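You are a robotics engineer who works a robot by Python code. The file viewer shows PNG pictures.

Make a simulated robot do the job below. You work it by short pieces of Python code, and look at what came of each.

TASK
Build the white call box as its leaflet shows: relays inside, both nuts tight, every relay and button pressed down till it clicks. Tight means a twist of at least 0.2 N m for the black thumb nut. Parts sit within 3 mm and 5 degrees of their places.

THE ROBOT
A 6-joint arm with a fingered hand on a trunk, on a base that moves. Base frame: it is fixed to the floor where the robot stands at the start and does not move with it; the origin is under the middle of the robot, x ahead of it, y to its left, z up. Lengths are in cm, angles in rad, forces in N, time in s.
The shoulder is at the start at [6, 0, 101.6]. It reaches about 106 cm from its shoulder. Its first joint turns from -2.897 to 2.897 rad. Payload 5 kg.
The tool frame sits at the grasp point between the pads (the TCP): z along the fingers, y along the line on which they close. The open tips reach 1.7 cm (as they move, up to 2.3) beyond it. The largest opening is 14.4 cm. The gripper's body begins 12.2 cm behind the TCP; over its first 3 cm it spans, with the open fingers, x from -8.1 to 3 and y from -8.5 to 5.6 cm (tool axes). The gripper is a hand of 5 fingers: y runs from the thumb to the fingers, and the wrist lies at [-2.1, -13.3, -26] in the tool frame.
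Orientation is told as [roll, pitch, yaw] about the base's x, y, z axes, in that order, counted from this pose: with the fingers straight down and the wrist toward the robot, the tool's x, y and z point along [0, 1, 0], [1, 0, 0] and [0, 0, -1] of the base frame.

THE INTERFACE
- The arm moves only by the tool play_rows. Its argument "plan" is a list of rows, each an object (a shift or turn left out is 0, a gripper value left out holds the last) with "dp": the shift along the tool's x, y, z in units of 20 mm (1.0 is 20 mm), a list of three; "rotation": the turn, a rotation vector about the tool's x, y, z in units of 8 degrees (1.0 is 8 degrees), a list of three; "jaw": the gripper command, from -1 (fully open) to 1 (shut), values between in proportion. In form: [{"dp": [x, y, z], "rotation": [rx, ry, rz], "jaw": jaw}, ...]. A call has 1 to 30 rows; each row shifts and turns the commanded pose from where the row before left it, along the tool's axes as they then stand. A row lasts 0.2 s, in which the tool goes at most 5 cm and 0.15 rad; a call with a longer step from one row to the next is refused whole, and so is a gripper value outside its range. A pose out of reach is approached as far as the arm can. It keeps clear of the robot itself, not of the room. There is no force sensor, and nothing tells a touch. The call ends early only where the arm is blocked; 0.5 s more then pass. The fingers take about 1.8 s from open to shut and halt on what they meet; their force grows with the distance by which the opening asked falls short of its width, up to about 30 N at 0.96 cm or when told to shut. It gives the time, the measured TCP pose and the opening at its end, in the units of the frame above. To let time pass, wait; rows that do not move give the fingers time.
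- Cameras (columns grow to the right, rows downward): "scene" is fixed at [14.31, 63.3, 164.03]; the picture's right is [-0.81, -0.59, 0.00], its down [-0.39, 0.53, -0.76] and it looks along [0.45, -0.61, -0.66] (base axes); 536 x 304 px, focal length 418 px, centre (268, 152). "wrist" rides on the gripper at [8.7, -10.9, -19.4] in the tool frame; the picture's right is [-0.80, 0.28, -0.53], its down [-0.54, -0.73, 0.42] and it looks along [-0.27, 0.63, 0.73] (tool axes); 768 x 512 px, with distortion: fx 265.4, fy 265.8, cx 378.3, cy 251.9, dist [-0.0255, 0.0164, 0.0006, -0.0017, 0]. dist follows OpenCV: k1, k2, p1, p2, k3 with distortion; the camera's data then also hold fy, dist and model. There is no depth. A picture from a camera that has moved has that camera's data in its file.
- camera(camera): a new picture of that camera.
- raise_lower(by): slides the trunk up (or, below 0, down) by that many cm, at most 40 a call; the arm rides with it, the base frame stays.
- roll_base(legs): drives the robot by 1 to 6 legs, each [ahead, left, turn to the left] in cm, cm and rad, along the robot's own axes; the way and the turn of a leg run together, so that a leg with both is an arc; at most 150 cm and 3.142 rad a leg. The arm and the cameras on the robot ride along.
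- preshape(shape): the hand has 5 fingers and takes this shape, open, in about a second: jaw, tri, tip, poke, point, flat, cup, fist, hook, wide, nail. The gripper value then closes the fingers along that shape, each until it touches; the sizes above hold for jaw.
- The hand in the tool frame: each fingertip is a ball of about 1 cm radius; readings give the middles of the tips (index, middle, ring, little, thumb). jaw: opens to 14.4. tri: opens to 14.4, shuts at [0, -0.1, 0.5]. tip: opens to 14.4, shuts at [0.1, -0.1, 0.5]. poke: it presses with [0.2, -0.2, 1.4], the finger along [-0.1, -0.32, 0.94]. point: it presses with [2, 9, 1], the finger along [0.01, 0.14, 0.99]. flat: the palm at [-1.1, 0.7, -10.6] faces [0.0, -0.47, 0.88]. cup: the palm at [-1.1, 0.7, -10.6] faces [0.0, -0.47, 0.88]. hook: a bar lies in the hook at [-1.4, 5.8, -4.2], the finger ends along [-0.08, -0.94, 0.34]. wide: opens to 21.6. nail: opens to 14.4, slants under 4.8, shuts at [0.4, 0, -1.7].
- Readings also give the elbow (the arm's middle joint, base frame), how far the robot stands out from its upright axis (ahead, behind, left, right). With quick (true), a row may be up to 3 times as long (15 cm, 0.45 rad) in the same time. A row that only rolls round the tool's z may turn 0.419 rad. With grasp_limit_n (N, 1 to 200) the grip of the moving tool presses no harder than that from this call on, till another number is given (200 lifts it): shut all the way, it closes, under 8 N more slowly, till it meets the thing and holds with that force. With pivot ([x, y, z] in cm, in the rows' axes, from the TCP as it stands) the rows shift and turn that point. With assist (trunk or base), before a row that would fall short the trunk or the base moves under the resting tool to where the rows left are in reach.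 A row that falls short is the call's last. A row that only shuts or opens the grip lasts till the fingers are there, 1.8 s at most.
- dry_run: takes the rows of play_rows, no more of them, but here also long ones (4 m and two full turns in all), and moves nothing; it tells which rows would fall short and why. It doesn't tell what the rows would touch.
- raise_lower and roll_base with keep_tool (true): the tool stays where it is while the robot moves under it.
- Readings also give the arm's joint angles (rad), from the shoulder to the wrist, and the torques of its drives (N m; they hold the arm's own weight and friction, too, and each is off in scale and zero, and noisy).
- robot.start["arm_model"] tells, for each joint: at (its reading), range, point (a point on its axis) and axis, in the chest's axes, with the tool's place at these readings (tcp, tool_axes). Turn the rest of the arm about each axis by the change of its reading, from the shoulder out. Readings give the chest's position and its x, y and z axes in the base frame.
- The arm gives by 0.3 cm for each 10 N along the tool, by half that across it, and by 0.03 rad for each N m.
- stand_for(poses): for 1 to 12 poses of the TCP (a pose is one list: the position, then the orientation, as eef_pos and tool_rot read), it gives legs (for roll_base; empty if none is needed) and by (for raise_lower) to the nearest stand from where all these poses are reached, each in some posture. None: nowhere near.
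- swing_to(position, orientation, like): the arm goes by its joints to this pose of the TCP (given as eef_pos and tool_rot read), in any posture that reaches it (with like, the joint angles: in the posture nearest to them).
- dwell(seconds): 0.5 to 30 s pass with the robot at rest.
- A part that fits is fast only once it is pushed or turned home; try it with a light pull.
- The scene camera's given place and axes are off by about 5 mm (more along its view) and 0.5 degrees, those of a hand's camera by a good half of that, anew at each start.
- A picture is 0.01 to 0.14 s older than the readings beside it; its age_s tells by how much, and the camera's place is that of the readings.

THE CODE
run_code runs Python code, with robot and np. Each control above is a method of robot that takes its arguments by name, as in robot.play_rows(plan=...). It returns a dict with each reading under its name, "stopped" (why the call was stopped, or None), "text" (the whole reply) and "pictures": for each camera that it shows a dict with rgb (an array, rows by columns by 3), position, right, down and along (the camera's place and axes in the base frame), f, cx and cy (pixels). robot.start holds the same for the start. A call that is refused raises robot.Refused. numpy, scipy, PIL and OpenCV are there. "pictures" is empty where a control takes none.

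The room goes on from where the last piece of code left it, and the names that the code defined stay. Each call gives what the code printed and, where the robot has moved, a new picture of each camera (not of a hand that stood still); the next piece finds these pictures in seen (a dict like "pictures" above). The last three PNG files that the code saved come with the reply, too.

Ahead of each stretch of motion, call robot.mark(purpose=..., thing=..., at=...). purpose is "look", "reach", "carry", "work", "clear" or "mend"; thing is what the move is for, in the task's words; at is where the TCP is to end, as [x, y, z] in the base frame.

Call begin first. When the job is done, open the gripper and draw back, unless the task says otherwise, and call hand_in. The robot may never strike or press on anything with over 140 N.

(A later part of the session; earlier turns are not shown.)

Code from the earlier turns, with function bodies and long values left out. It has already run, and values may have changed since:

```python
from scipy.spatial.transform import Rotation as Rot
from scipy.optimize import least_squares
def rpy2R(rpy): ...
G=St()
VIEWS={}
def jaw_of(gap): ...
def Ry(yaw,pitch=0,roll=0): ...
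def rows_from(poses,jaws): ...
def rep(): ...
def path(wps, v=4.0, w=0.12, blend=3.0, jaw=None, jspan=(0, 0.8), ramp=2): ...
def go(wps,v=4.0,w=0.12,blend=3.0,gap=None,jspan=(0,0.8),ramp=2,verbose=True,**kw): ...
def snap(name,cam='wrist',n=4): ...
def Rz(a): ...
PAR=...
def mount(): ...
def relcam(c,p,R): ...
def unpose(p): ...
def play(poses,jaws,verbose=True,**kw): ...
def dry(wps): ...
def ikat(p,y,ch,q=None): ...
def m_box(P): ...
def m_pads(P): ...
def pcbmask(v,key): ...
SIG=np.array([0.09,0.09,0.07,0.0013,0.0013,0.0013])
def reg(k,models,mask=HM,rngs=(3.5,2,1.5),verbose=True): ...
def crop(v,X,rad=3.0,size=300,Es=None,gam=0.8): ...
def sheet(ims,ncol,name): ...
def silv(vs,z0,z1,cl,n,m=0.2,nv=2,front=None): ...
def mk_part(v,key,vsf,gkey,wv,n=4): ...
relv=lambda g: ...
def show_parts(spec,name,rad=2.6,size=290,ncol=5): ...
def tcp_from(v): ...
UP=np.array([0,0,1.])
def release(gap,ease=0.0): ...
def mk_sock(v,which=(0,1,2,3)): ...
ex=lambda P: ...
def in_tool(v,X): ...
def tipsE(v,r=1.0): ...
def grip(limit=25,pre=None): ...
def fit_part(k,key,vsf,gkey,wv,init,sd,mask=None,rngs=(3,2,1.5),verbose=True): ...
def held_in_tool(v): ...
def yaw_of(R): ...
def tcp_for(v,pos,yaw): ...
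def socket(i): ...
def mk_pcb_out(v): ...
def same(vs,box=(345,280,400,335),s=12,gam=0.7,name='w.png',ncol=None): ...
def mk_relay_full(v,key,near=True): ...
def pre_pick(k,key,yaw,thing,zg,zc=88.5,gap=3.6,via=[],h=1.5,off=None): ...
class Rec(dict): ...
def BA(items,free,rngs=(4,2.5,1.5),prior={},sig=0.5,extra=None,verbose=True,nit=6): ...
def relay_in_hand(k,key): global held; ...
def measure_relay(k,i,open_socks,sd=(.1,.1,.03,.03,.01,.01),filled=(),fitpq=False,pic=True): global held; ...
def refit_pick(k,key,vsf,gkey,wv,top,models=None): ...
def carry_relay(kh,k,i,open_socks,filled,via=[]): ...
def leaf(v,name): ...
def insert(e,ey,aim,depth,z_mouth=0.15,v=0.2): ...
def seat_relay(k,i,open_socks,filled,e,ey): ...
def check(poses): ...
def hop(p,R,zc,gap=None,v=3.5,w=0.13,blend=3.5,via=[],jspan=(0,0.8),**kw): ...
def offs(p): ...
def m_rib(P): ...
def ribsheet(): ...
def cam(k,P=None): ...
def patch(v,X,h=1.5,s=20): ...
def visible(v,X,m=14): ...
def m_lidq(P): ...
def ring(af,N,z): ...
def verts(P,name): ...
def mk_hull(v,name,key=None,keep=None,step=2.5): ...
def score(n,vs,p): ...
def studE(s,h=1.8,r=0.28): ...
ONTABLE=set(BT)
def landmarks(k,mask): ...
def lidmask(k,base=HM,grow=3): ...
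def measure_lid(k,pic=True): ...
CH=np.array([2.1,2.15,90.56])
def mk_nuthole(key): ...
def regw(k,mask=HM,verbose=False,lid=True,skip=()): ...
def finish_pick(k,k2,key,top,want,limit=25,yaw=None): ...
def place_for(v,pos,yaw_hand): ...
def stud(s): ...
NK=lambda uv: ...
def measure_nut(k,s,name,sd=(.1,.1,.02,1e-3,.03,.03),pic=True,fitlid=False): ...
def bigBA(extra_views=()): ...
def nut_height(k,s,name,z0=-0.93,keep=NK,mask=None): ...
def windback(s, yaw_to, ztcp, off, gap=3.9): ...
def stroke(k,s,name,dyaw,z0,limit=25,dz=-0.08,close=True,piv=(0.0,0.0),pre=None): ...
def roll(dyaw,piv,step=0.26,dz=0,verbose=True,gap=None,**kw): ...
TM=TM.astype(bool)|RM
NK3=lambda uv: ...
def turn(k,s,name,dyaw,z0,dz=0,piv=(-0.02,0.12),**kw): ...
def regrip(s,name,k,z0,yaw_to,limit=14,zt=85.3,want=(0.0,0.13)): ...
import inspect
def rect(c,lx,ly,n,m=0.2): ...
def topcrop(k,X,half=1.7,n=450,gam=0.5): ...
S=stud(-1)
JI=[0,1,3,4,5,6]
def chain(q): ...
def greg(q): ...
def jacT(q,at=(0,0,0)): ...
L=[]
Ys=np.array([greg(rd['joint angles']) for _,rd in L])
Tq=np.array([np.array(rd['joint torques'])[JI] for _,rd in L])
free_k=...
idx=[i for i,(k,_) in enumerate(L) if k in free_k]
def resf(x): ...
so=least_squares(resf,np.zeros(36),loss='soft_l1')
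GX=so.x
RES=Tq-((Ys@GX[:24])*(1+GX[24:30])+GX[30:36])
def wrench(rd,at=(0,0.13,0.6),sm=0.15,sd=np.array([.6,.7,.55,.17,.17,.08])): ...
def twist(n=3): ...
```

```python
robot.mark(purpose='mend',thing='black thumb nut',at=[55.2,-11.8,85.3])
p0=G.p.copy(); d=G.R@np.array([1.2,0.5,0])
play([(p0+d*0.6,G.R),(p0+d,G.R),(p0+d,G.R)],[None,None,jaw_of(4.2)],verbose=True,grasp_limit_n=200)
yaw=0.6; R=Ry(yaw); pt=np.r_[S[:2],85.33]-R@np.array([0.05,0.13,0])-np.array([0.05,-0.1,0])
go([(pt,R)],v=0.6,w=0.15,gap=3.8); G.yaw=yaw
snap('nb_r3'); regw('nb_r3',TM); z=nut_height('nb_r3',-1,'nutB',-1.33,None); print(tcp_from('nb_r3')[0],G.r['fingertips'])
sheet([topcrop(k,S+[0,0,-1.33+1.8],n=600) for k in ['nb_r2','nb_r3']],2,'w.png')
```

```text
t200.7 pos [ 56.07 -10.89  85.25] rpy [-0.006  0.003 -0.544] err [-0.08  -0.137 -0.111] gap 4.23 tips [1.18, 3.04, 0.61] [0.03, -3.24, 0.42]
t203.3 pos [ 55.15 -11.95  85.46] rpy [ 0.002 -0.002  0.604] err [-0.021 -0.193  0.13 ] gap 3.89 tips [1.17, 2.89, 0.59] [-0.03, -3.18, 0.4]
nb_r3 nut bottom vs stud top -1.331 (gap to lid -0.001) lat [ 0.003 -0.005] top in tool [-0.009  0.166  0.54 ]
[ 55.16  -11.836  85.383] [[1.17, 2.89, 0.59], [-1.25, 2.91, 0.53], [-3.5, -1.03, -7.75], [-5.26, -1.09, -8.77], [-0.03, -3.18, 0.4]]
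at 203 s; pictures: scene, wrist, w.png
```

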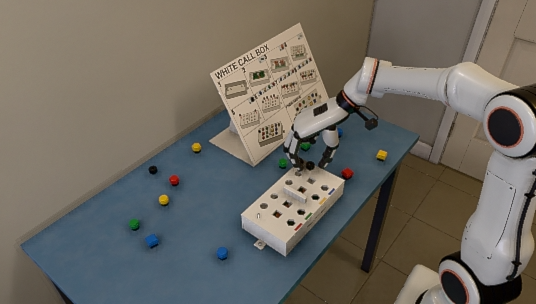

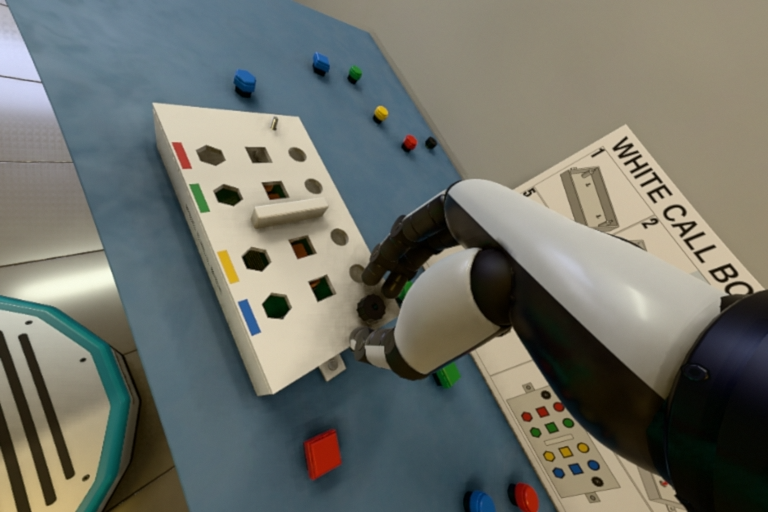

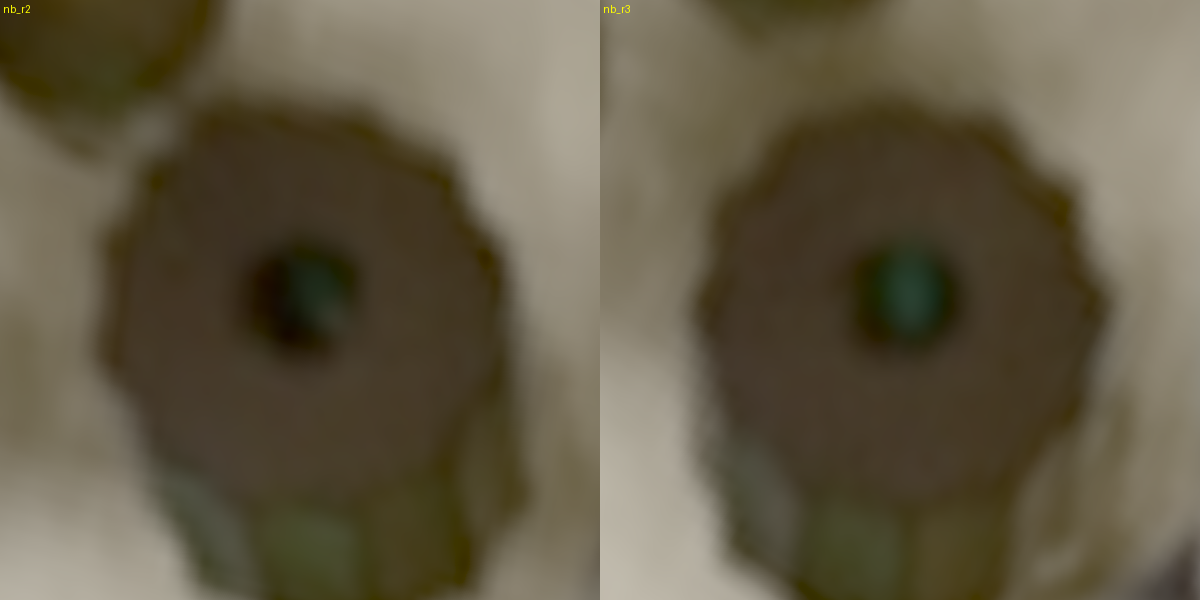

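```python
robot.mark(purpose='work',thing='black thumb nut',at=[55.2,-11.8,85.3])
grip(30,UP*-0.1)
print(wrench(G.r)[0])
def tighten(k,s,name,dyaw,bias=0.15,n=4,piv=(0.0,0.13),nr=3):
    C=G.p+G.R@np.array([piv[0],piv[1],0]); ps=[]
    for j in range(1,n+1):
        R=Rz(dyaw*j/n)@G.R; ps.append((C-R@np.array([piv[0]+bias*j/n,piv[1],0]),R))
    play(ps,[None]*n); G.yaw+=dyaw
    snap(k); regw(k,TM); nut_height(k,s,name,-1.33,NK3); print(G.r['fingertips'],'lag',G.r['tool_rot'][2]-G.yaw); return twist(nr)
w=tighten('nb_t5',-1,'nutB',-0.55)
sheet([topcrop(k,S+[0,0,-1.33+1.8]) for k in ['nb_r3','nb_t5']]+[crop('nb_t5',S,3.5,450,gam=0.55)],3,'w.png')
```

```text
t204.8 pos [ 55.31 -11.81  85.21] rpy [ 0.002 -0.002  0.604] err [ 0.139 -0.053 -0.02 ] gap 1.62 tips [1.34, 1.52, 0.61] [-0.01, -2.35, 0.45]
[ 0.049 -1.824  0.728 -0.011 -0.005  0.129]
t206.1 pos [ 55.13 -11.71  85.03] rpy [0.007 0.    0.066] err [-0.026  0.13  -0.2  ] gap 1.33 tips [1.2, 1.38, 0.48] [-0.57, -1.88, 0.27]
nb_t5 nut bottom vs stud top -1.304 (gap to lid 0.026) lat [0.005 0.005] top in tool [-0.182  0.123  0.262]
[[1.2, 1.38, 0.48], [-1.07, 1.79, 0.57], [-3.64, -0.7, -9.22], [-5.16, -0.79, -9.99], [-0.57, -1.88, 0.27]] lag 0.01600000000000007
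F [-5.8  0.6 -0.9] M [0.03 0.01 0.19] each [np.float64(0.12), np.float64(0.21), np.float64(0.23)]
[[  3.48 -17.45  -0.01 -19.52   0.09  -3.16  -0.28]
 [  3.37 -16.29  -0.12 -20.02   0.38  -2.51  -0.09]
 [  1.41 -16.95  -0.35 -18.76   0.72  -2.02   0.04]]
at 207 s; pictures: scene, wrist, w.png
```

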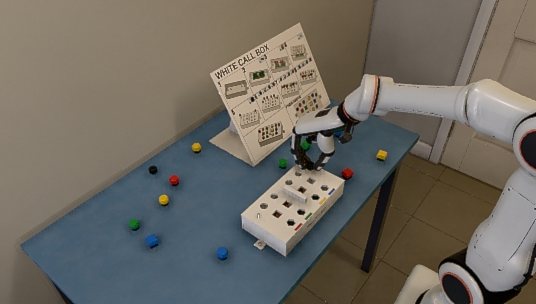

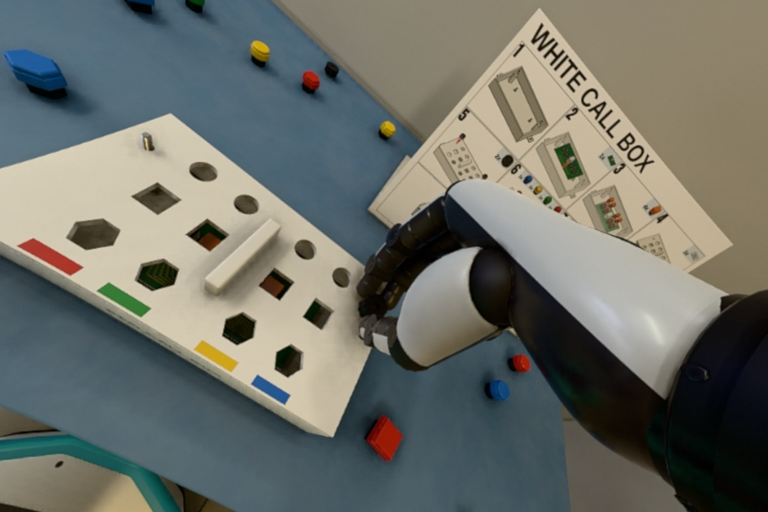

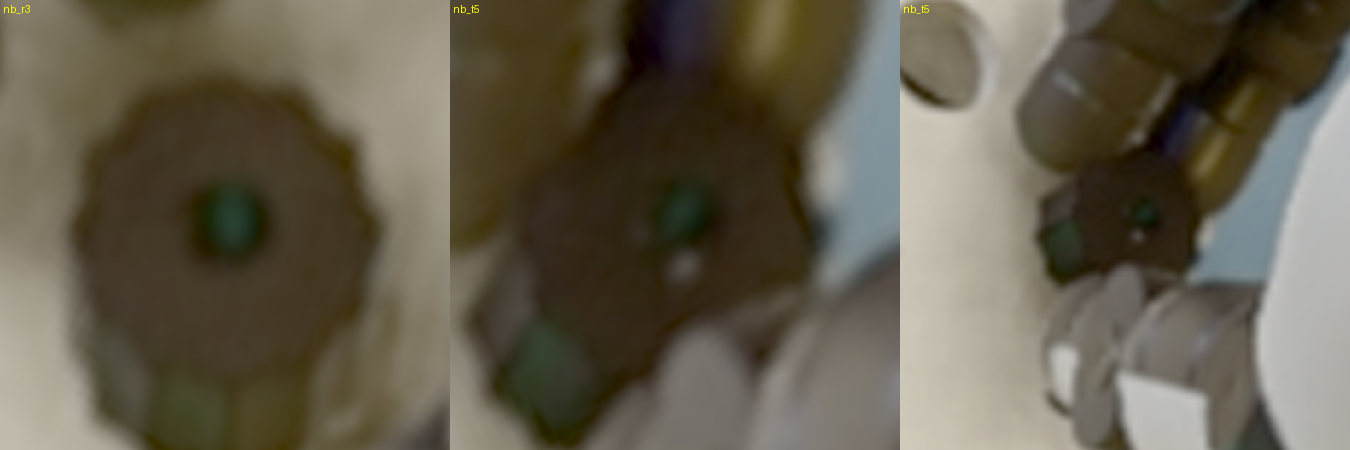

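```python
w=twist(7)
for k,v in list(VIEWS.items())[-26:]:
    rd=v['rd']; Rm=rpy2R(rd['tool_rot']); e=Rot.from_matrix(Rm@v['cmd'][1].T).as_rotvec(); 
    print(k,'lag(world)',np.round(e,3),'dp(tool)',np.round(v['cmd'][1].T@(np.array(rd['eef_pos'])-v['cmd'][0]),2),np.round(wrench(rd)[0],2))
```

```text
F [-3.   1.4 -1.1] M [0.02 0.04 0.27] each [np.float64(0.12), np.float64(0.19), np.float64(0.17), np.float64(0.22), np.float64(0.37), np.float64(0.44), np.float64(0.38)]
[[  3.48 -17.45  -0.01 -19.52   0.09  -3.16  -0.28]
 [  2.27 -16.85  -0.08 -19.03   0.9   -1.92   0.01]
 [  0.84 -16.76   0.34 -19.43   0.97  -1.67   0.09]
 [  1.28 -16.38  -0.17 -19.1    1.28  -1.62   0.14]
 [  1.07 -16.7   -0.16 -19.04   1.27  -1.7    0.26]
 [  1.06 -17.45  -0.54 -18.87   1.2   -1.7    0.3 ]
 [  1.71 -16.49   0.19 -19.62   1.41  -1.56   0.29]]
h5 lag(world) [ 0.001 -0.001 -0.   ] dp(tool) [-0.08 -0.14 -0.15] [ 1.35  0.6   1.57  0.04  0.02 -0.04]
h6 lag(world) [-0.     0.     0.003] dp(tool) [-0.    0.17 -0.15] [-0.28 -3.02  2.89  0.01 -0.02  0.06]
h7 lag(world) [-0.012  0.004  0.002] dp(tool) [ 0.17 -0.14 -0.13] [-4.47 -2.28  4.07  0.03 -0.   -0.05]
h8 lag(world) [-0.006 -0.008  0.005] dp(tool) [-0.06 -0.36 -0.02] [-0.13  0.06  0.6   0.04  0.03  0.07]
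sc5 lag(world) [-0.006 -0.008  0.005] dp(tool) [-0.06 -0.36 -0.02] [-0.13  0.06  0.6   0.04  0.03  0.07]
h9 lag(world) [-0.011  0.009  0.003] dp(tool) [ 0.77 -0.28 -0.1 ] [-18.13  -4.06   5.66   0.02   0.02  -0.08]
h10 lag(world) [ 0.002 -0.004  0.003] dp(tool) [-0.1  -0.22  0.01] [-0.57  0.62  0.63  0.03  0.04 -0.1 ]
h11 lag(world) [0.003 0.    0.005] dp(tool) [-0.09 -0.24 -0.05] [ 0.27 -1.51 -0.27 -0.05 -0.   -0.  ]
h12 lag(world) [-0.001 -0.011  0.003] dp(tool) [0.16 0.32 0.05] [-1.59 -3.07 -0.6  -0.01 -0.02  0.07]
h13 lag(world) [-0.001  0.01   0.001] dp(tool) [ 0.1  -0.13  0.14] [-0.69  2.13  2.34  0.04 -0.02  0.05]
h14 lag(world) [ 0.001 -0.004  0.005] dp(tool) [ 0.08 -0.16 -0.04] [ 0.01  0.39 -0.36  0.05  0.04 -0.14]
h15 lag(world) [-0.006 -0.003  0.002] dp(tool) [-0.04  0.25  0.13] [-1.72  1.4   1.21 -0.01 -0.    0.02]
h16 lag(world) [-0.002  0.014 -0.002] dp(tool) [ 0.16 -0.31  0.22] [-3.46 -2.78 -0.2  -0.01 -0.06 -0.08]
h17 lag(world) [-0.001  0.003  0.002] dp(tool) [-0.15 -0.27  0.09] [0.42 0.12 0.32 0.01 0.02 0.09]
h18_0 lag(world) [-0.001 -0.001  0.001] dp(tool) [0.02 0.23 0.1 ] [-6.08 -0.22 -5.31 -0.01 -0.05  0.1 ]
h18_1 lag(world) [-0.013 -0.005  0.   ] dp(tool) [0.43 0.03 0.2 ] [-4.9   3.17 -6.11  0.01 -0.    0.08]
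h18_2 lag(world) [-0.014 -0.005  0.005] dp(tool) [ 0.4  -0.05  0.13] [-5.13  6.85 -5.76  0.03 -0.06 -0.03]
h18_3 lag(world) [-0.012  0.005 -0.001] dp(tool) [ 0.36 -0.23  0.08] [-2.9   4.78 -6.29  0.03  0.01  0.04]
nb_t1 lag(world) [-0.008  0.006  0.005] dp(tool) [ 0.27 -0.25  0.07] [-2.    7.7  -3.63  0.03 -0.06  0.05]
nb_r2 lag(world) [0.002 0.001 0.002] dp(tool) [-0.16 -0.19  0.02] [ 0.32 -0.02  0.    0.02  0.03  0.06]
nb_g2 lag(world) [-0.002 -0.001  0.005] dp(tool) [-0.15 -0.05 -0.03] [-0.25 -1.12 -0.25 -0.03  0.01  0.02]
nb_t2 lag(world) [0.008 0.002 0.004] dp(tool) [-0.07 -0.03  0.06] [-4.05  0.01  0.25  0.02 -0.07  0.25]
nb_t3 lag(world) [-0.    -0.002  0.016] dp(tool) [ 0.07  0.2  -0.01] [-3.    0.86 -2.07  0.03  0.03  0.3 ]
nb_t4 lag(world) [-0.001 -0.011  0.01 ] dp(tool) [ 0.51  0.4  -0.18] [-16.53  -6.92  -1.12  -0.03   0.05   0.28]
nb_r3 lag(world) [ 0.003 -0.001  0.004] dp(tool) [-0.15 -0.13 -0.13] [-0.29 -0.45 -0.74  0.03  0.03  0.05]
nb_t5 lag(world) [0.007 0.    0.016] dp(tool) [ 0.13 -0.02  0.2 ] [-7.86  0.63 -0.98  0.01 -0.02  0.12]
at 210 s; pictures: scene, wrist
```

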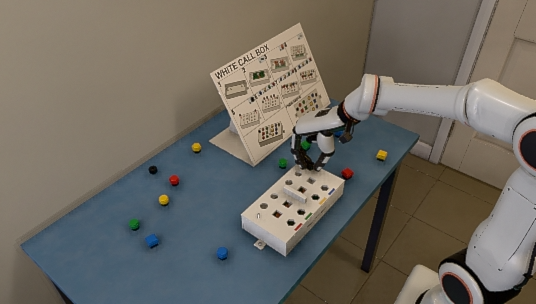

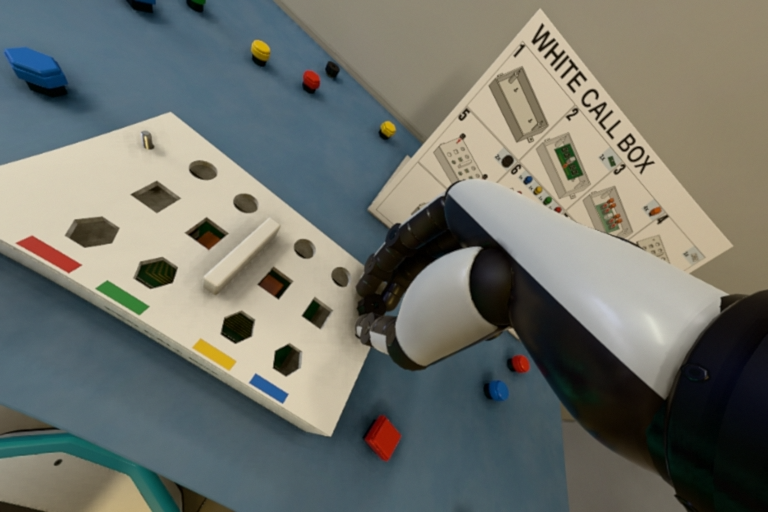

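```python
robot.mark(purpose='clear',thing='black thumb nut',at=[55.2,-11.8,85.3])
release(4.0); rep()
snap('nb_r4'); regw('nb_r4',TM); z=nut_height('nb_r4',-1,'nutB',-1.33,None); print(tcp_from('nb_r4')[0],G.r['fingertips'])
sheet([topcrop(k,S+[0,0,-1.33+1.8],n=600) for k in ['nb_r3','nb_r4']],2,'w.png')
print(PAR['nutA'],ONTABLE, stud(1))
```

```text
t211.8 pos [ 55.19 -12.07  85.2 ] rpy [-0.001  0.     0.06 ] err [ 0.034 -0.23  -0.03 ] gap 3.97 tips [1.38, 3.03, 0.53] [0.08, -3.2, 0.5]
nb_r4 nut bottom vs stud top -1.302 (gap to lid 0.028) lat [-0.001 -0.004] top in tool [0.188 0.119 0.304]
[ 55.191 -11.942  85.176] [[1.38, 3.03, 0.53], [-1.34, 3.07, 0.55], [-3.6, -0.92, -8.1], [-5.18, -1.03, -9.0], [0.08, -3.2, 0.5]]
[94.525 11.692 77.868  0.   ] {'yel_r', 'red_r', 'nutA', 'yel_h', 'grn_s', 'red_h', 'red_s', 'grn_r', 'blu_s', 'grn_h', 'blu_h', 'yel_s', 'blu_r'} [56.364 10.632 84.375]
at 212 s; pictures: scene, wrist, w.png
```

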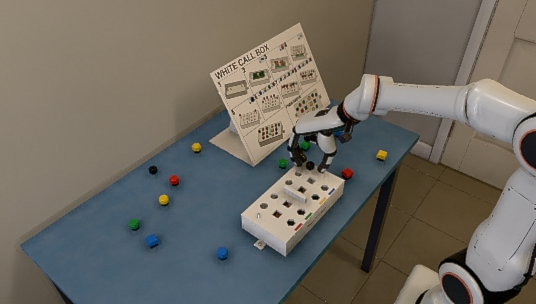

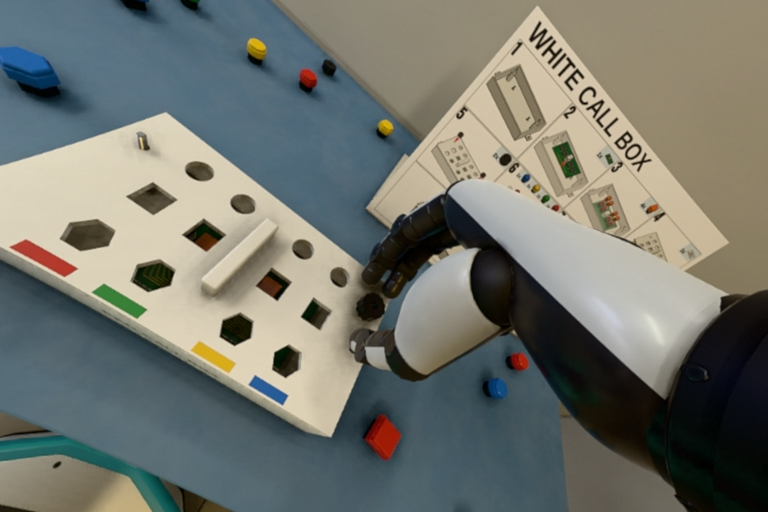

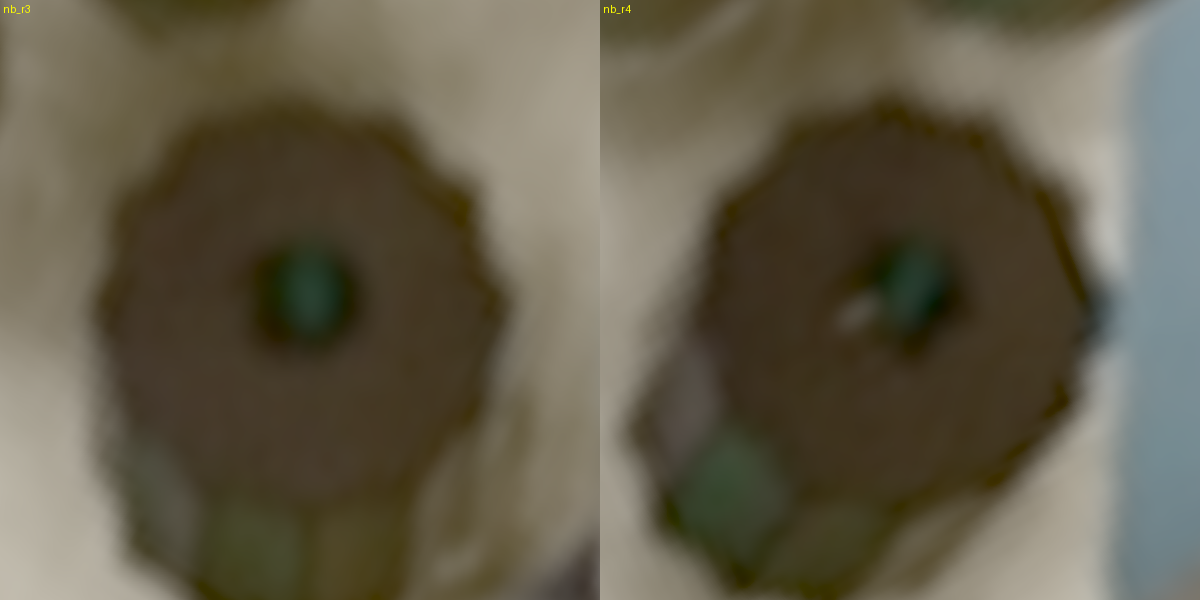

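```python
snap('sc6','scene',6)
p,R=tcp_from('nb_r4')
c=cam('sc6')
Es=[np.array([p+R@[1.3,y,z] for z in np.arange(-16,1.1,1.0)]) for y in (5,6,7,8)]
A=crop('sc6',p+R@[1.3,2,-6],11,800,Es,gam=0.7)
# wall / table edge
Es2=[np.array([[x,y,77.65] for y in np.arange(-10,45,2.)]) for x in (100,101,102,103)]
B=crop('sc6',[98,15,78],20,800,Es2,gam=0.7)
sheet([A,B],2,'w.png')
sheet([crop('nb_r3',[98,15,78],14,800,Es2,gam=0.7),crop('nb_r4',[98,15,78],14,800,Es2,gam=0.7)],2,'w2.png')
for yaw in (0.1,0,-0.2,-0.4):
    for z in (79.8,82,86):
        print(yaw,z,dry([(G.p+UP*4,G.R),([80,8,88],Ry(yaw)),([94.5,11.7,z],Ry(yaw))])[:150].replace('\n',' '))
```

```text
0.1 79.8 every row is in reach fingertips at the last pose, as now bent (base frame): [[97.3, 13.3, 79.2], [97.6, 10.8, 79.1], [93.8, 8.2, 87.8], [93.9, 6.6, 8
0.1 82 every row is in reach fingertips at the last pose, as now bent (base frame): [[97.3, 13.3, 81.4], [97.6, 10.8, 81.3], [93.8, 8.2, 90.0], [93.9, 6.6, 9
0.1 86 every row is in reach fingertips at the last pose, as now bent (base frame): [[97.3, 13.4, 85.4], [97.6, 10.8, 85.3], [93.8, 8.2, 94.0], [93.9, 6.6, 9
0 79.8 every row is in reach fingertips at the last pose, as now bent (base frame): [[97.4, 13.1, 79.2], [97.5, 10.5, 79.1], [93.5, 8.3, 87.8], [93.4, 6.7, 8
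0 82 every row is in reach fingertips at the last pose, as now bent (base frame): [[97.4, 13.1, 81.4], [97.5, 10.5, 81.3], [93.5, 8.3, 90.0], [93.4, 6.7, 9
0 86 every row is in reach fingertips at the last pose, as now bent (base frame): [[97.4, 13.1, 85.4], [97.5, 10.5, 85.3], [93.5, 8.3, 94.0], [93.4, 6.7, 9
-0.2 79.8 every row is in reach fingertips at the last pose, as now bent (base frame): [[97.6, 12.4, 79.2], [97.1, 9.9, 79.1], [92.8, 8.5, 87.8], [92.4, 7.0, 88
-0.2 82 every row is in reach fingertips at the last pose, as now bent (base frame): [[97.6, 12.4, 81.4], [97.1, 9.9, 81.3], [92.8, 8.5, 90.0], [92.4, 7.0, 90
-0.2 86 every row is in reach fingertips at the last pose, as now bent (base frame): [[97.7, 12.5, 85.4], [97.2, 9.9, 85.3], [92.8, 8.5, 94.0], [92.4, 7.0, 94
-0.4 79.8 every row is in reach fingertips at the last pose, as now bent (base frame): [[97.7, 11.8, 79.2], [96.7, 9.4, 79.1], [92.2, 8.9, 87.8], [91.5, 7.5, 88
-0.4 82 every row is in reach fingertips at the last pose, as now bent (base frame): [[97.7, 11.8, 81.4], [96.7, 9.4, 81.3], [92.2, 8.9, 90.0], [91.5, 7.5, 90
-0.4 86 would fall short: row 3 (row 3: the arm is stretched; short by 0.5 cm and 0.0 rad; the last pose is in reach with the trunk moved by 5.0 cm; with assi
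at 212 s; pictures: scene, wrist, w.png, w2.png
```

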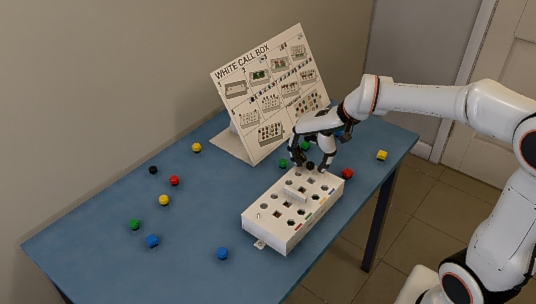

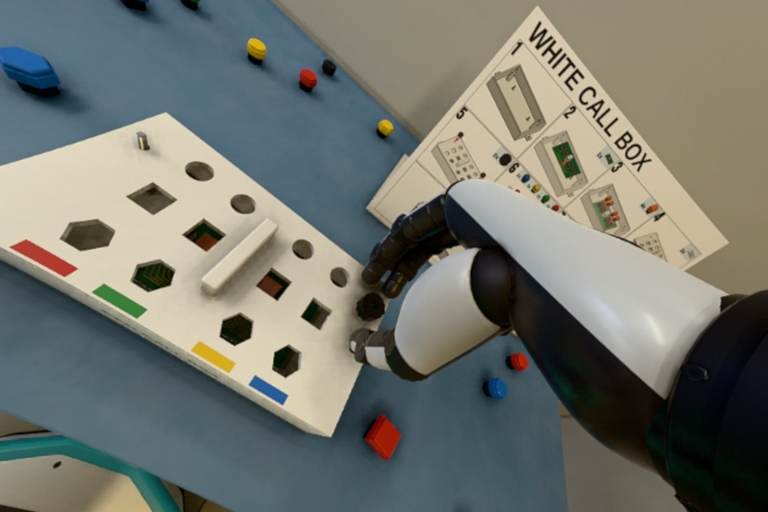

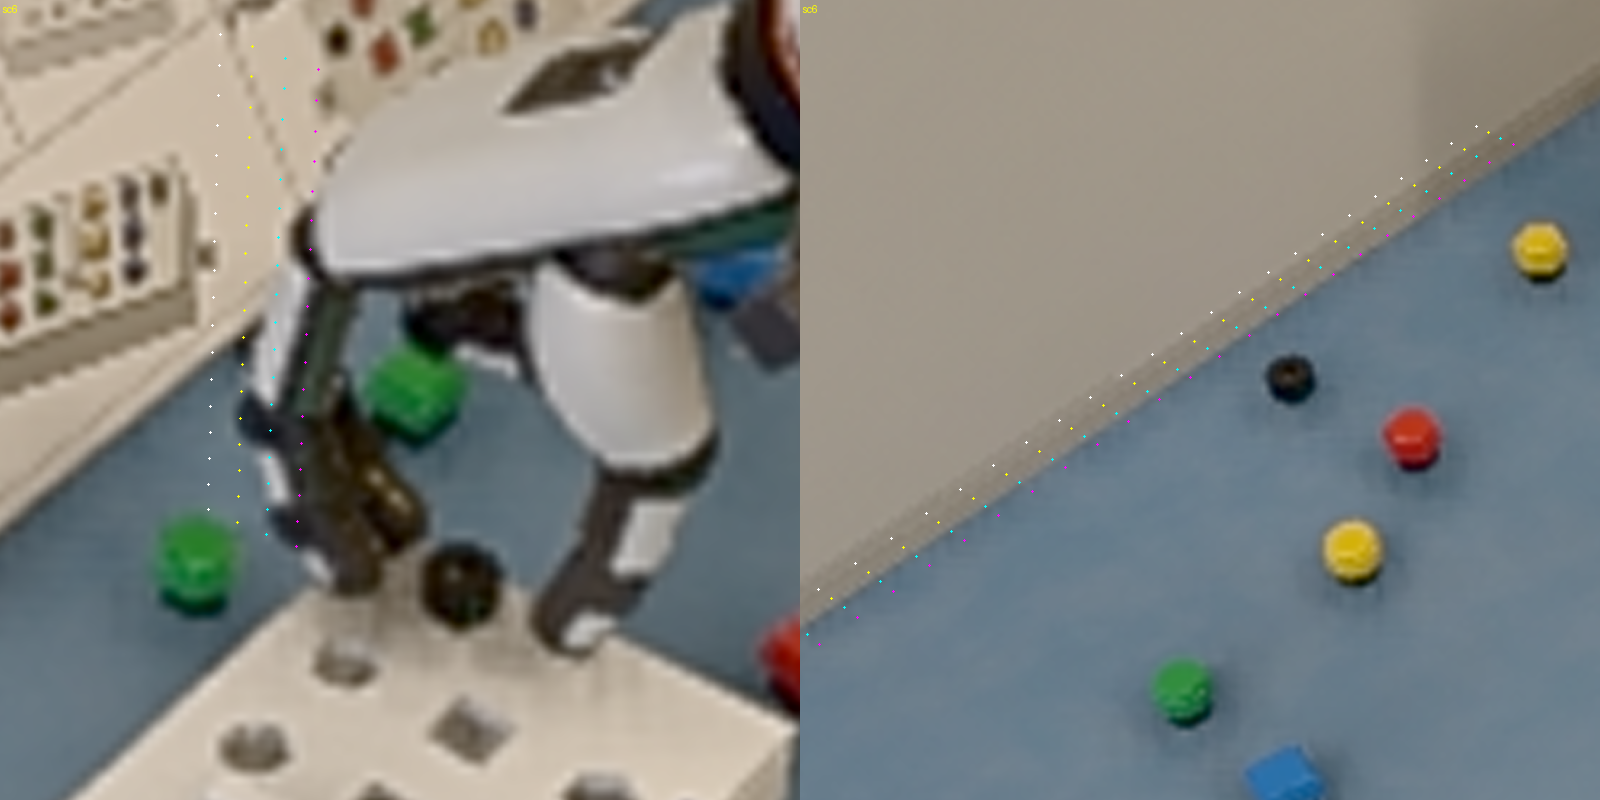

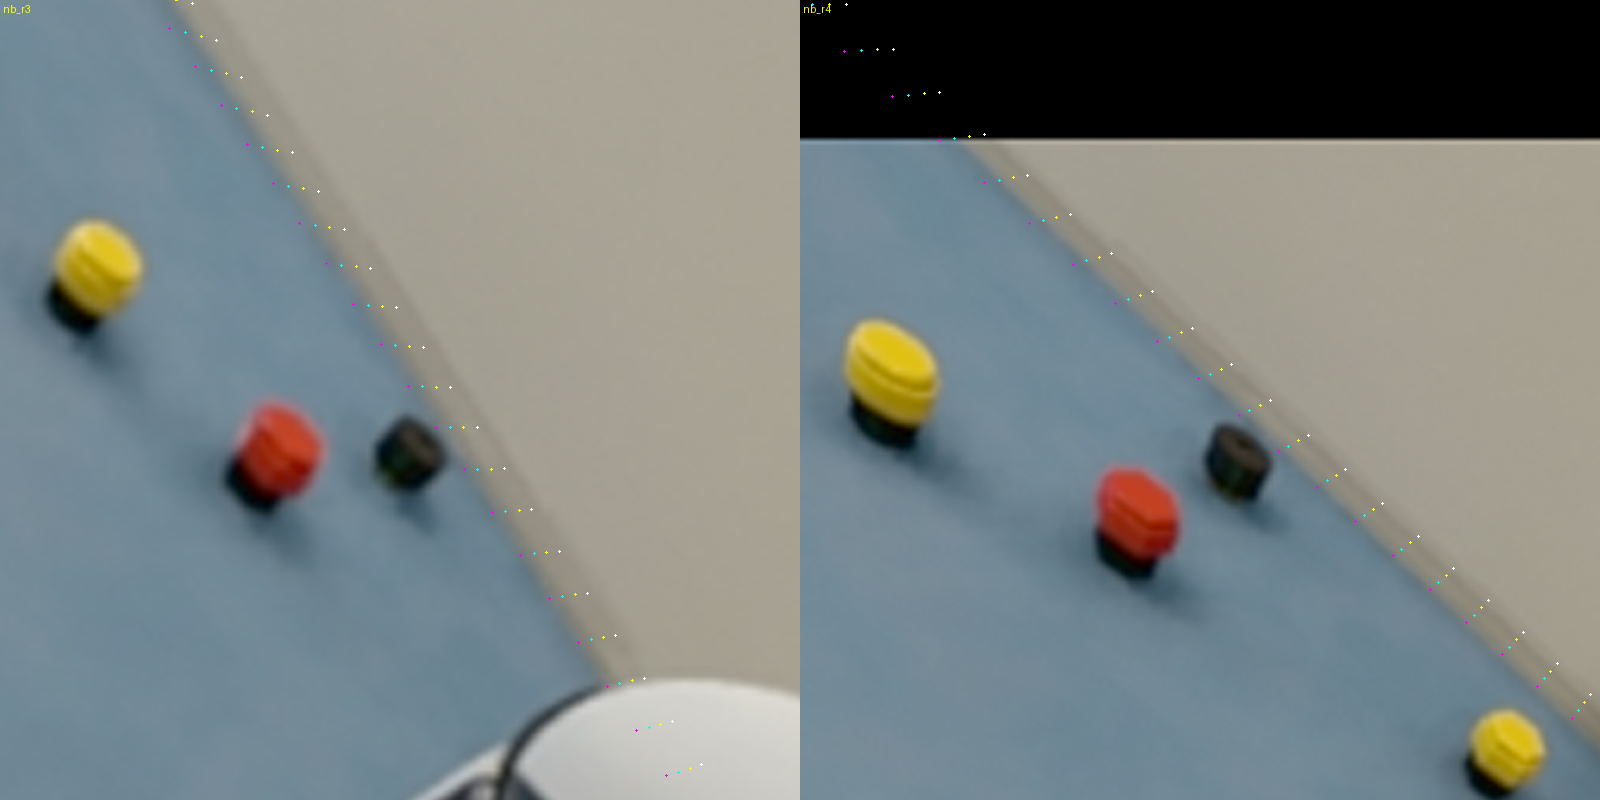

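```python
yaw=0.0; R=Ry(yaw); rp=PAR['nutA']; pg=np.array([rp[0],rp[1],79.82])-R@np.array([0.0,0.13,0])
robot.mark(purpose='reach',thing='black thumb nut',at=pg.tolist())
tgt=pg+UP*1.6-np.array([0.25,0,0])
poses,jaws=path([(np.r_[G.p[:2],89.5],G.R),([67,6,89],R),(np.r_[tgt[:2]-[0.5,0],85.5],R),(tgt,R)],3.5,0.13,3.5,jaw_of(3.8))
check(poses); play(poses,jaws); G.yaw=yaw
snap('i0'); PAR['v_i0']=np.zeros(6)
print(G.r['joint torques'],wrench(G.r)[0],G.r['joint angles'],G.r['chest position'])
regw('i0',TM,verbose=True,lid=False,skip=())
print(tcp_from('i0')[0],in_tool('i0',PAR['nutA'][:3]+[0,0,1.58]))
sheet([crop('i0',PAR['nutA'][:3]+[0,0,1],4,650,[mk_nuthole('nutA')(PAR)[0],mk_hull('i0','nutA')(PAR)[0]],gam=0.6)],1,'w.png')
```

```text
t215.9 pos [93.95 11.66 81.39] rpy [-0.007  0.005  0.005] err [-0.195 -0.032 -0.03 ] gap 3.94 tips [1.38, 3.03, 0.53] [-0.04, -3.03, 0.35]
[0.22, -39.64, -0.19, -18.23, -0.13, -2.19, 0.02] [0.1   0.466 0.464 0.001 0.043 0.002] [-0.103, 0.986, 0.0, 0.66, -0.349, 0.998, -0.134] [2.35, 2.23, 90.47]
i0/yel_r n49 0.58 | i0/yel_h n31 0.18 | i0/red_h n44 0.28 | i0/grn_r n47 0.31
v_i0 [-0.0665  0.0557 -0.1163  0.0005 -0.0011 -0.0013] sd [0.021 0.03  0.018 0.001 0.001 0.001]
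[94.026 11.86  81.184] [-0.167  0.502  1.735]
at 216 s; pictures: scene, wrist, w.png
```

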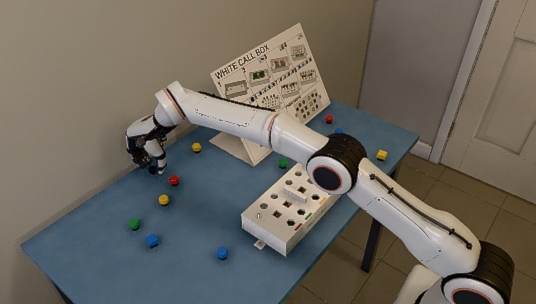

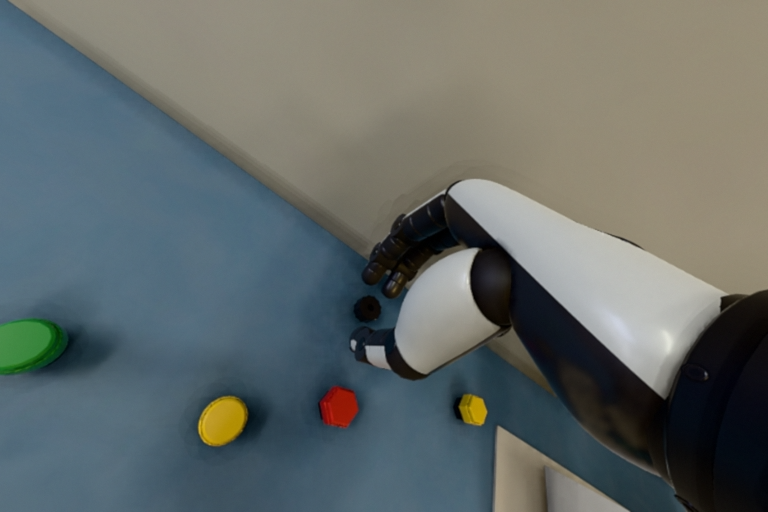

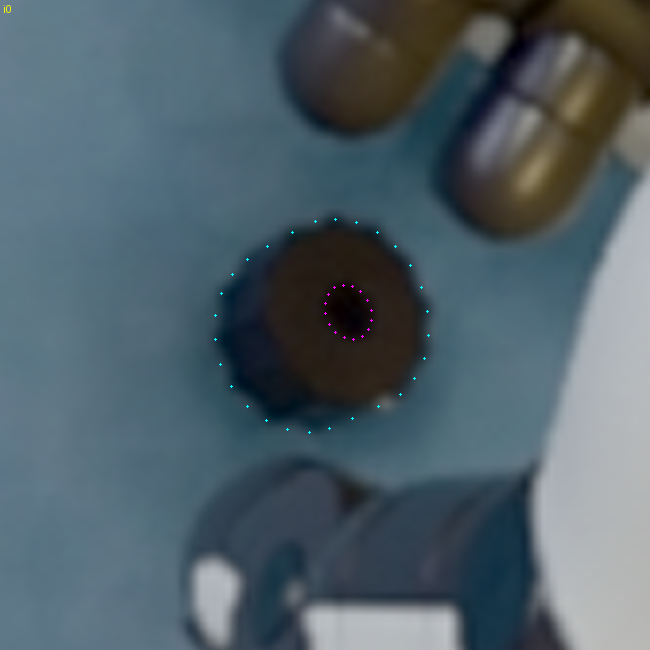

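```python
n0=PAR['nutA'].copy()
BA([('i0',mk_nuthole('nutA'),None),('i0',mk_hull('i0','nutA'),None)],['nutA'],(2.5,1.5,1.2),prior={'nutA':(n0,np.array([.2,.2,.01,1e-3]))},sig=0.3)
finish_pick('i0','i1','nutA',1.58,(-0.02,0.08,0.36),limit=18)
print(G.r['fingertips'],wrench(G.r)[0])
PAR['v_i1']=np.zeros(6); BA(landmarks('i1',TM),['v_i1'],(4,2,1.3),prior={'v_i1':(PAR['v_i0'].copy(),SIG*0.7)})
PAR['h']=np.r_[PAR['nutA'][:3],0,0,0]; h0=PAR['h'].copy()
BA([('i1',mk_nuthole('h'),None),('i1',mk_hull('i1','nutA','h',NK3),None)],['h'],(3,2,1.2),prior={'h':(h0,np.array([.2,.2,.02,1e-3,.02,.02]))},sig=0.3)
print('nut top in tool',in_tool('i1',PAR['h'][:3]+[0,0,1.58]))
held=relcam(cam('i1'),*unpose(PAR['h']))
sheet([crop('i1',PAR['h'][:3]+[0,0,1],4,650,[mk_nuthole('h')(PAR)[0],mk_hull('i1','nutA','h',NK3)(PAR)[0]],gam=0.55),crop('i1',PAR['h'][:3]+[0,0,1],4,650,gam=0.55)],2,'w.png')
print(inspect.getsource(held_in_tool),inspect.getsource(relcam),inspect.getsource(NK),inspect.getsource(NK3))
```

```text
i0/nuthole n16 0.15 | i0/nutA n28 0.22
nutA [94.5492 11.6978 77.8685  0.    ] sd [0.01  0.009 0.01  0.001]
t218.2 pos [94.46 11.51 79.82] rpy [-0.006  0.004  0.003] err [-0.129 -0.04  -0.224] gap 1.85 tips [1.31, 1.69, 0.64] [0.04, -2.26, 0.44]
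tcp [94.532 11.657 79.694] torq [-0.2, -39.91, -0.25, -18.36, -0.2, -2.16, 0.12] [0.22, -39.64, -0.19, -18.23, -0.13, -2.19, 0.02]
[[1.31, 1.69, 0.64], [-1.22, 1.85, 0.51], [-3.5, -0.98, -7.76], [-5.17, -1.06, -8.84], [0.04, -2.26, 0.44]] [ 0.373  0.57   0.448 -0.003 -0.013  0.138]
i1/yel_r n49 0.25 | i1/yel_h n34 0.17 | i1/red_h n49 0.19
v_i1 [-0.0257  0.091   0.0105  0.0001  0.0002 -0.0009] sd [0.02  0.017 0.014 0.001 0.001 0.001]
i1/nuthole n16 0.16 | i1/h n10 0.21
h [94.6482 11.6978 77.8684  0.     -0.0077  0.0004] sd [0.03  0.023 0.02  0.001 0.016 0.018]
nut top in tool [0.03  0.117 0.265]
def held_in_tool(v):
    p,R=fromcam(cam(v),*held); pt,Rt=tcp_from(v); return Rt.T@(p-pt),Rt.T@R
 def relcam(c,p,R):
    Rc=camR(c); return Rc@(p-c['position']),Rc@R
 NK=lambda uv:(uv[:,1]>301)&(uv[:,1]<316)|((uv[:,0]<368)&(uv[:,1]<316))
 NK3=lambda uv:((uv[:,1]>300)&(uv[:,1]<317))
at 218 s; pictures: scene, wrist, w.png
```

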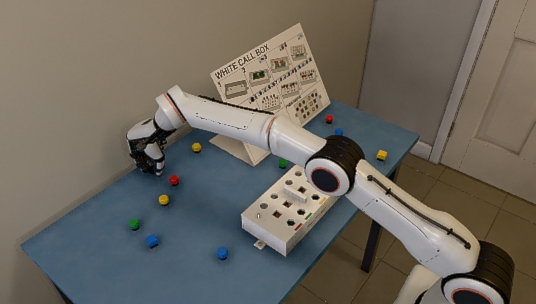

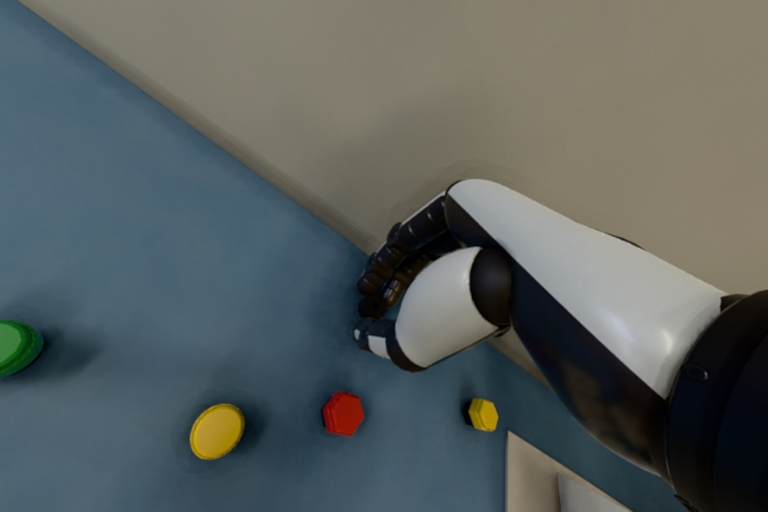

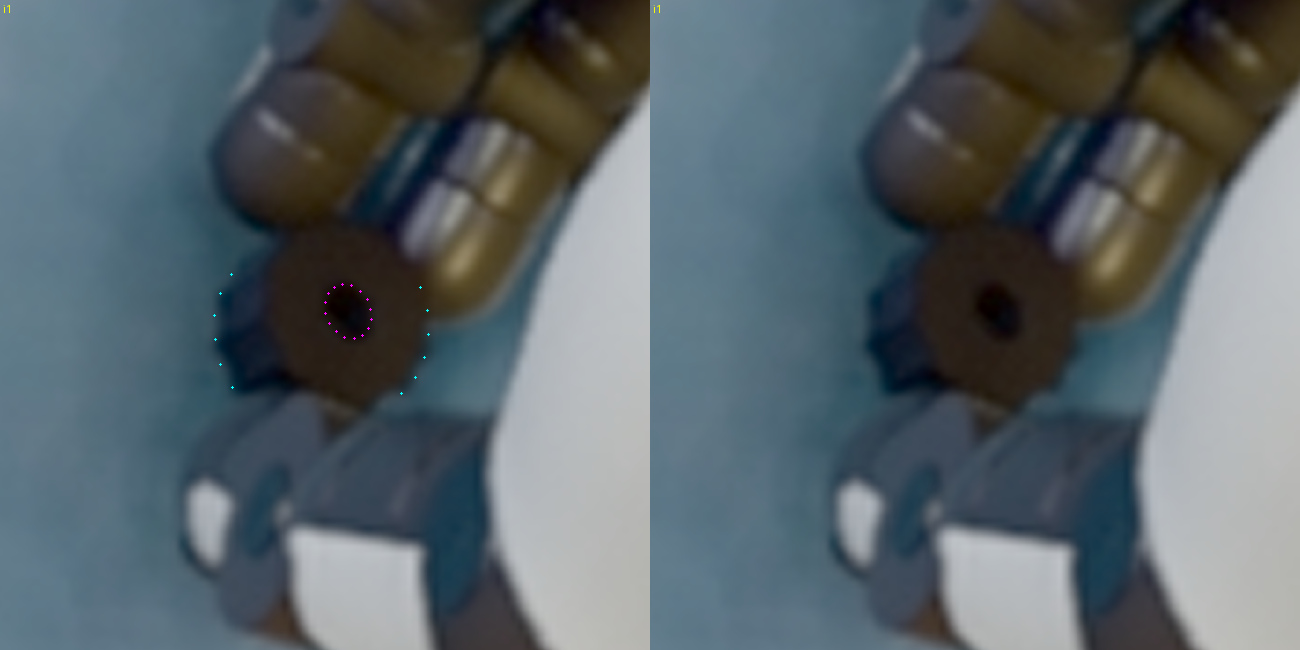

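```python
SA=stud(1); G.off=np.array([0.1,-0.1,0])
for yaw in (2.1,2.0,1.9,1.8):
    pt,R=place_for('i1',SA+[0,0,0.77],yaw)
    wps=[(G.p+[-0.5,0,5.5],G.R),(np.r_[pt[:2],88.8],R),(pt,R)]
    poses,jaws=path(wps,3.2,0.135,3.5)
    poses2=poses+[(pt-UP*2,R)]
    t=robot.dry_run(plan=rows_from(poses2,[None]*len(poses2)))['text']; print(yaw,len(poses),t[:100], ikat(pt,yaw,CH)[0])
    if 'every row is in reach' in t and yaw<=2.0: break
robot.mark(purpose='carry',thing='black thumb nut',at=(pt-UP*1.5).tolist())
play(poses,jaws); G.yaw=yaw
NK_old=NK; NK=NK3
b,t=measure_nut('i2',1,'nutA'); print(G.r['joint angles'],G.r["joints allow a turn about the tool's z of"])
```

```text
Traceback (most recent call last):
  File "code104", line 7, in <module>
    t=robot.dry_run(plan=rows_from(poses2,[None]*len(poses2)))['text']; print(yaw,len(poses),t[:100], ikat(pt,yaw,CH)[0])
                                                                                                      ~~~~^^^^^^^^^^^
  File "code20", line 4, in ikat
    q,e=ik(np.array(p,float),Ry(y),qc if q is None else q,np.array(ch,float)); return q,e
        ~~^^^^^^^^^^^^^^^^^^^^^^^^^^^^^^^^^^^^^^^^^^^^^^^^^^^^^^^^^^^^^^^^^^^
  File "code4", line 21, in ik
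    x0=np.clip(np.array(q0)[idx],qr[idx,0]+1e-3,qr[idx,1]-1e-3)
               ~~~~~~~~~~~~^^^^^
IndexError: index 7 is out of bounds for axis 0 with size 7
at 218 s; pictures: scene, wrist
```

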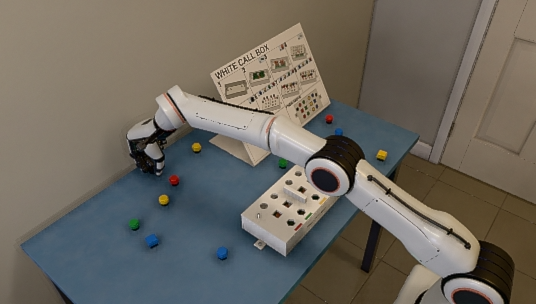

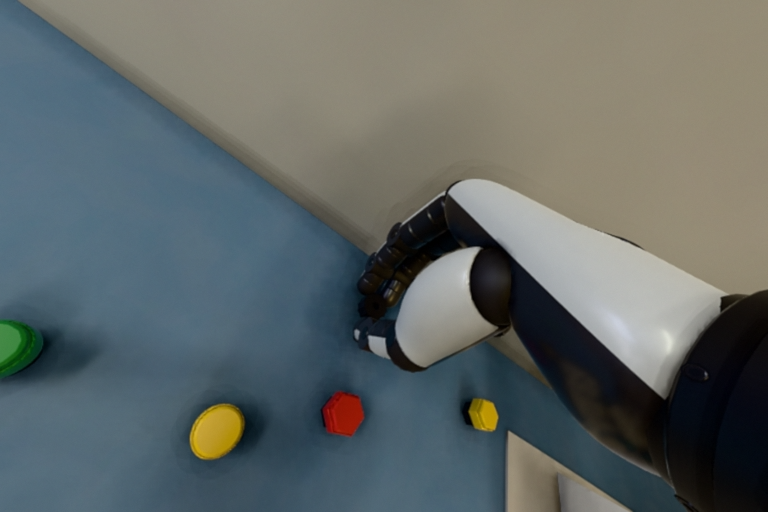

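```python
idx=[0,1,3,4,5,6]
import dis,types
def gl(code):
    s={i.argval for i in dis.get_instructions(code) if i.opname=='LOAD_GLOBAL'}
    for c in code.co_consts:
        if isinstance(c,types.CodeType): s|=gl(c)
    return s
use={}
for n,f in list(globals().items()):
    if isinstance(f,types.FunctionType) and f.__code__.co_filename.startswith('code'):
        for g in gl(f.__code__):
            if g in globals() and not callable(globals()[g]) and not isinstance(globals()[g],types.ModuleType): use.setdefault(g,[]).append(n)
for g,v in use.items(): print(g,v[:8])
```

```text
R0 ['rpy2R', 'R2rpy']
JA ['fk', 'chain']
qa ['fk', 'chain']
JP ['fk', 'chain']
AM ['fk', 'chain']
idx ['ik', 'resf']
qr ['ik']
G ['meas', 'rows_from', 'play', 'rep', 'path', 'snap', 'release', 'hop']
robot ['play', 'snap', 'dry', 'pre_pick', 'carry_relay', 'seat_relay', 'check', 'roll']
VIEWS ['snap', 'cam', 'toolpose', 'tipsE', 'mount', 'tcp_from', 'same', 'finish_pick']
PAR ['cam', 'BA', 'tobox', 'frombox', 'pcbmask', 'tcp_from', 'reg', 'mk_part']
LUM ['m_lid', 'm_box', 'm_pads', 'm_rib', 'm_lidq']
SIG ['BA', 'reg', 'measure_relay', 'measure_lid', 'regw']
qc ['ikat']
MT ['tcp_from']
MR ['tcp_from']
UP ['release', 'pre_pick', 'insert']
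COL ['m', 'mk_hull']
FO ['mk_sock']
ORG ['mk_relay_full']
held ['held_in_tool', 'measure_relay', 'measure_lid', 'measure_nut']
RM ['finish_pick', 'measure_nut', 'bigBA', 'stroke']
ONTABLE ['finish_pick', 'landmarks']
AIM ['carry_relay', 'seat_relay']
LB ['leaf', 'landmarks']
rvs ['ribsheet']
HM ['visible', 'bigBA']
NS ['verts']
HW ['measure_lid', 'bigBA']
LM ['bigBA']
BT ['bigBA']
base_items ['bigBA']
VIS ['bigBA']
TM ['turn', 'regrip', 'tighten']
JI ['chain', 'wrench']
Ys ['resf']
Tq ['resf']
GX ['wrench']
at 218 s; pictures: none, as the robot has not moved
```

```python
SA=stud(1); G.off=np.array([0.1,-0.1,0])
for yaw in (2.0,1.9,1.8):
    pt,R=place_for('i1',SA+[0,0,0.77],yaw)
    wps=[(G.p+[-0.5,0,5.5],G.R),(np.r_[pt[:2],88.8],R),(pt,R)]
    poses,jaws=path(wps,3.2,0.135,3.5)
    poses2=poses+[(pt-UP*2,R)]
    t=robot.dry_run(plan=rows_from(poses2,[None]*len(poses2)))['text']; print(yaw,len(poses),t[:100])
    if 'every row is in reach' in t: break
else: raise RuntimeError('no')
robot.mark(purpose='carry',thing='black thumb nut',at=(pt-UP*1.5).tolist())
play(poses,jaws); G.yaw=yaw
NK_old=NK; NK=NK3
b,t=measure_nut('i2',1,'nutA'); print(G.r['joint angles'],G.r["joints allow a turn about the tool's z of"])
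```

```text
2.0 19 every row is in reach
fingertips at the last pose, as now bent (base frame): [[54.5, 11.4, 84.3], [5
t222.5 pos [56.22 10.58 86.82] rpy [ 0.002 -0.001  2.005] err [-0.126 -0.057 -0.17 ] gap 1.83 tips [1.27, 1.69, 0.59] [0.02, -2.0, 0.31]
moved in hand [0.056 0.112 0.004 0.    0.034 0.011] tilt(world) [0.025 0.023]
bottom-stud [-0.137  0.171  0.414] top-stud [-0.092  0.213  2.213] true-cmd [-0.082 -0.032 -0.139] torq [-0.78, -24.85, -0.58, -14.36, 1.71, 1.75, 0.1]
[0.051, 0.342, 0.0, 1.557, -0.063, 1.925, -2.77] [1.571, -0.175]
at 222 s; pictures: scene, wrist, w.png
```

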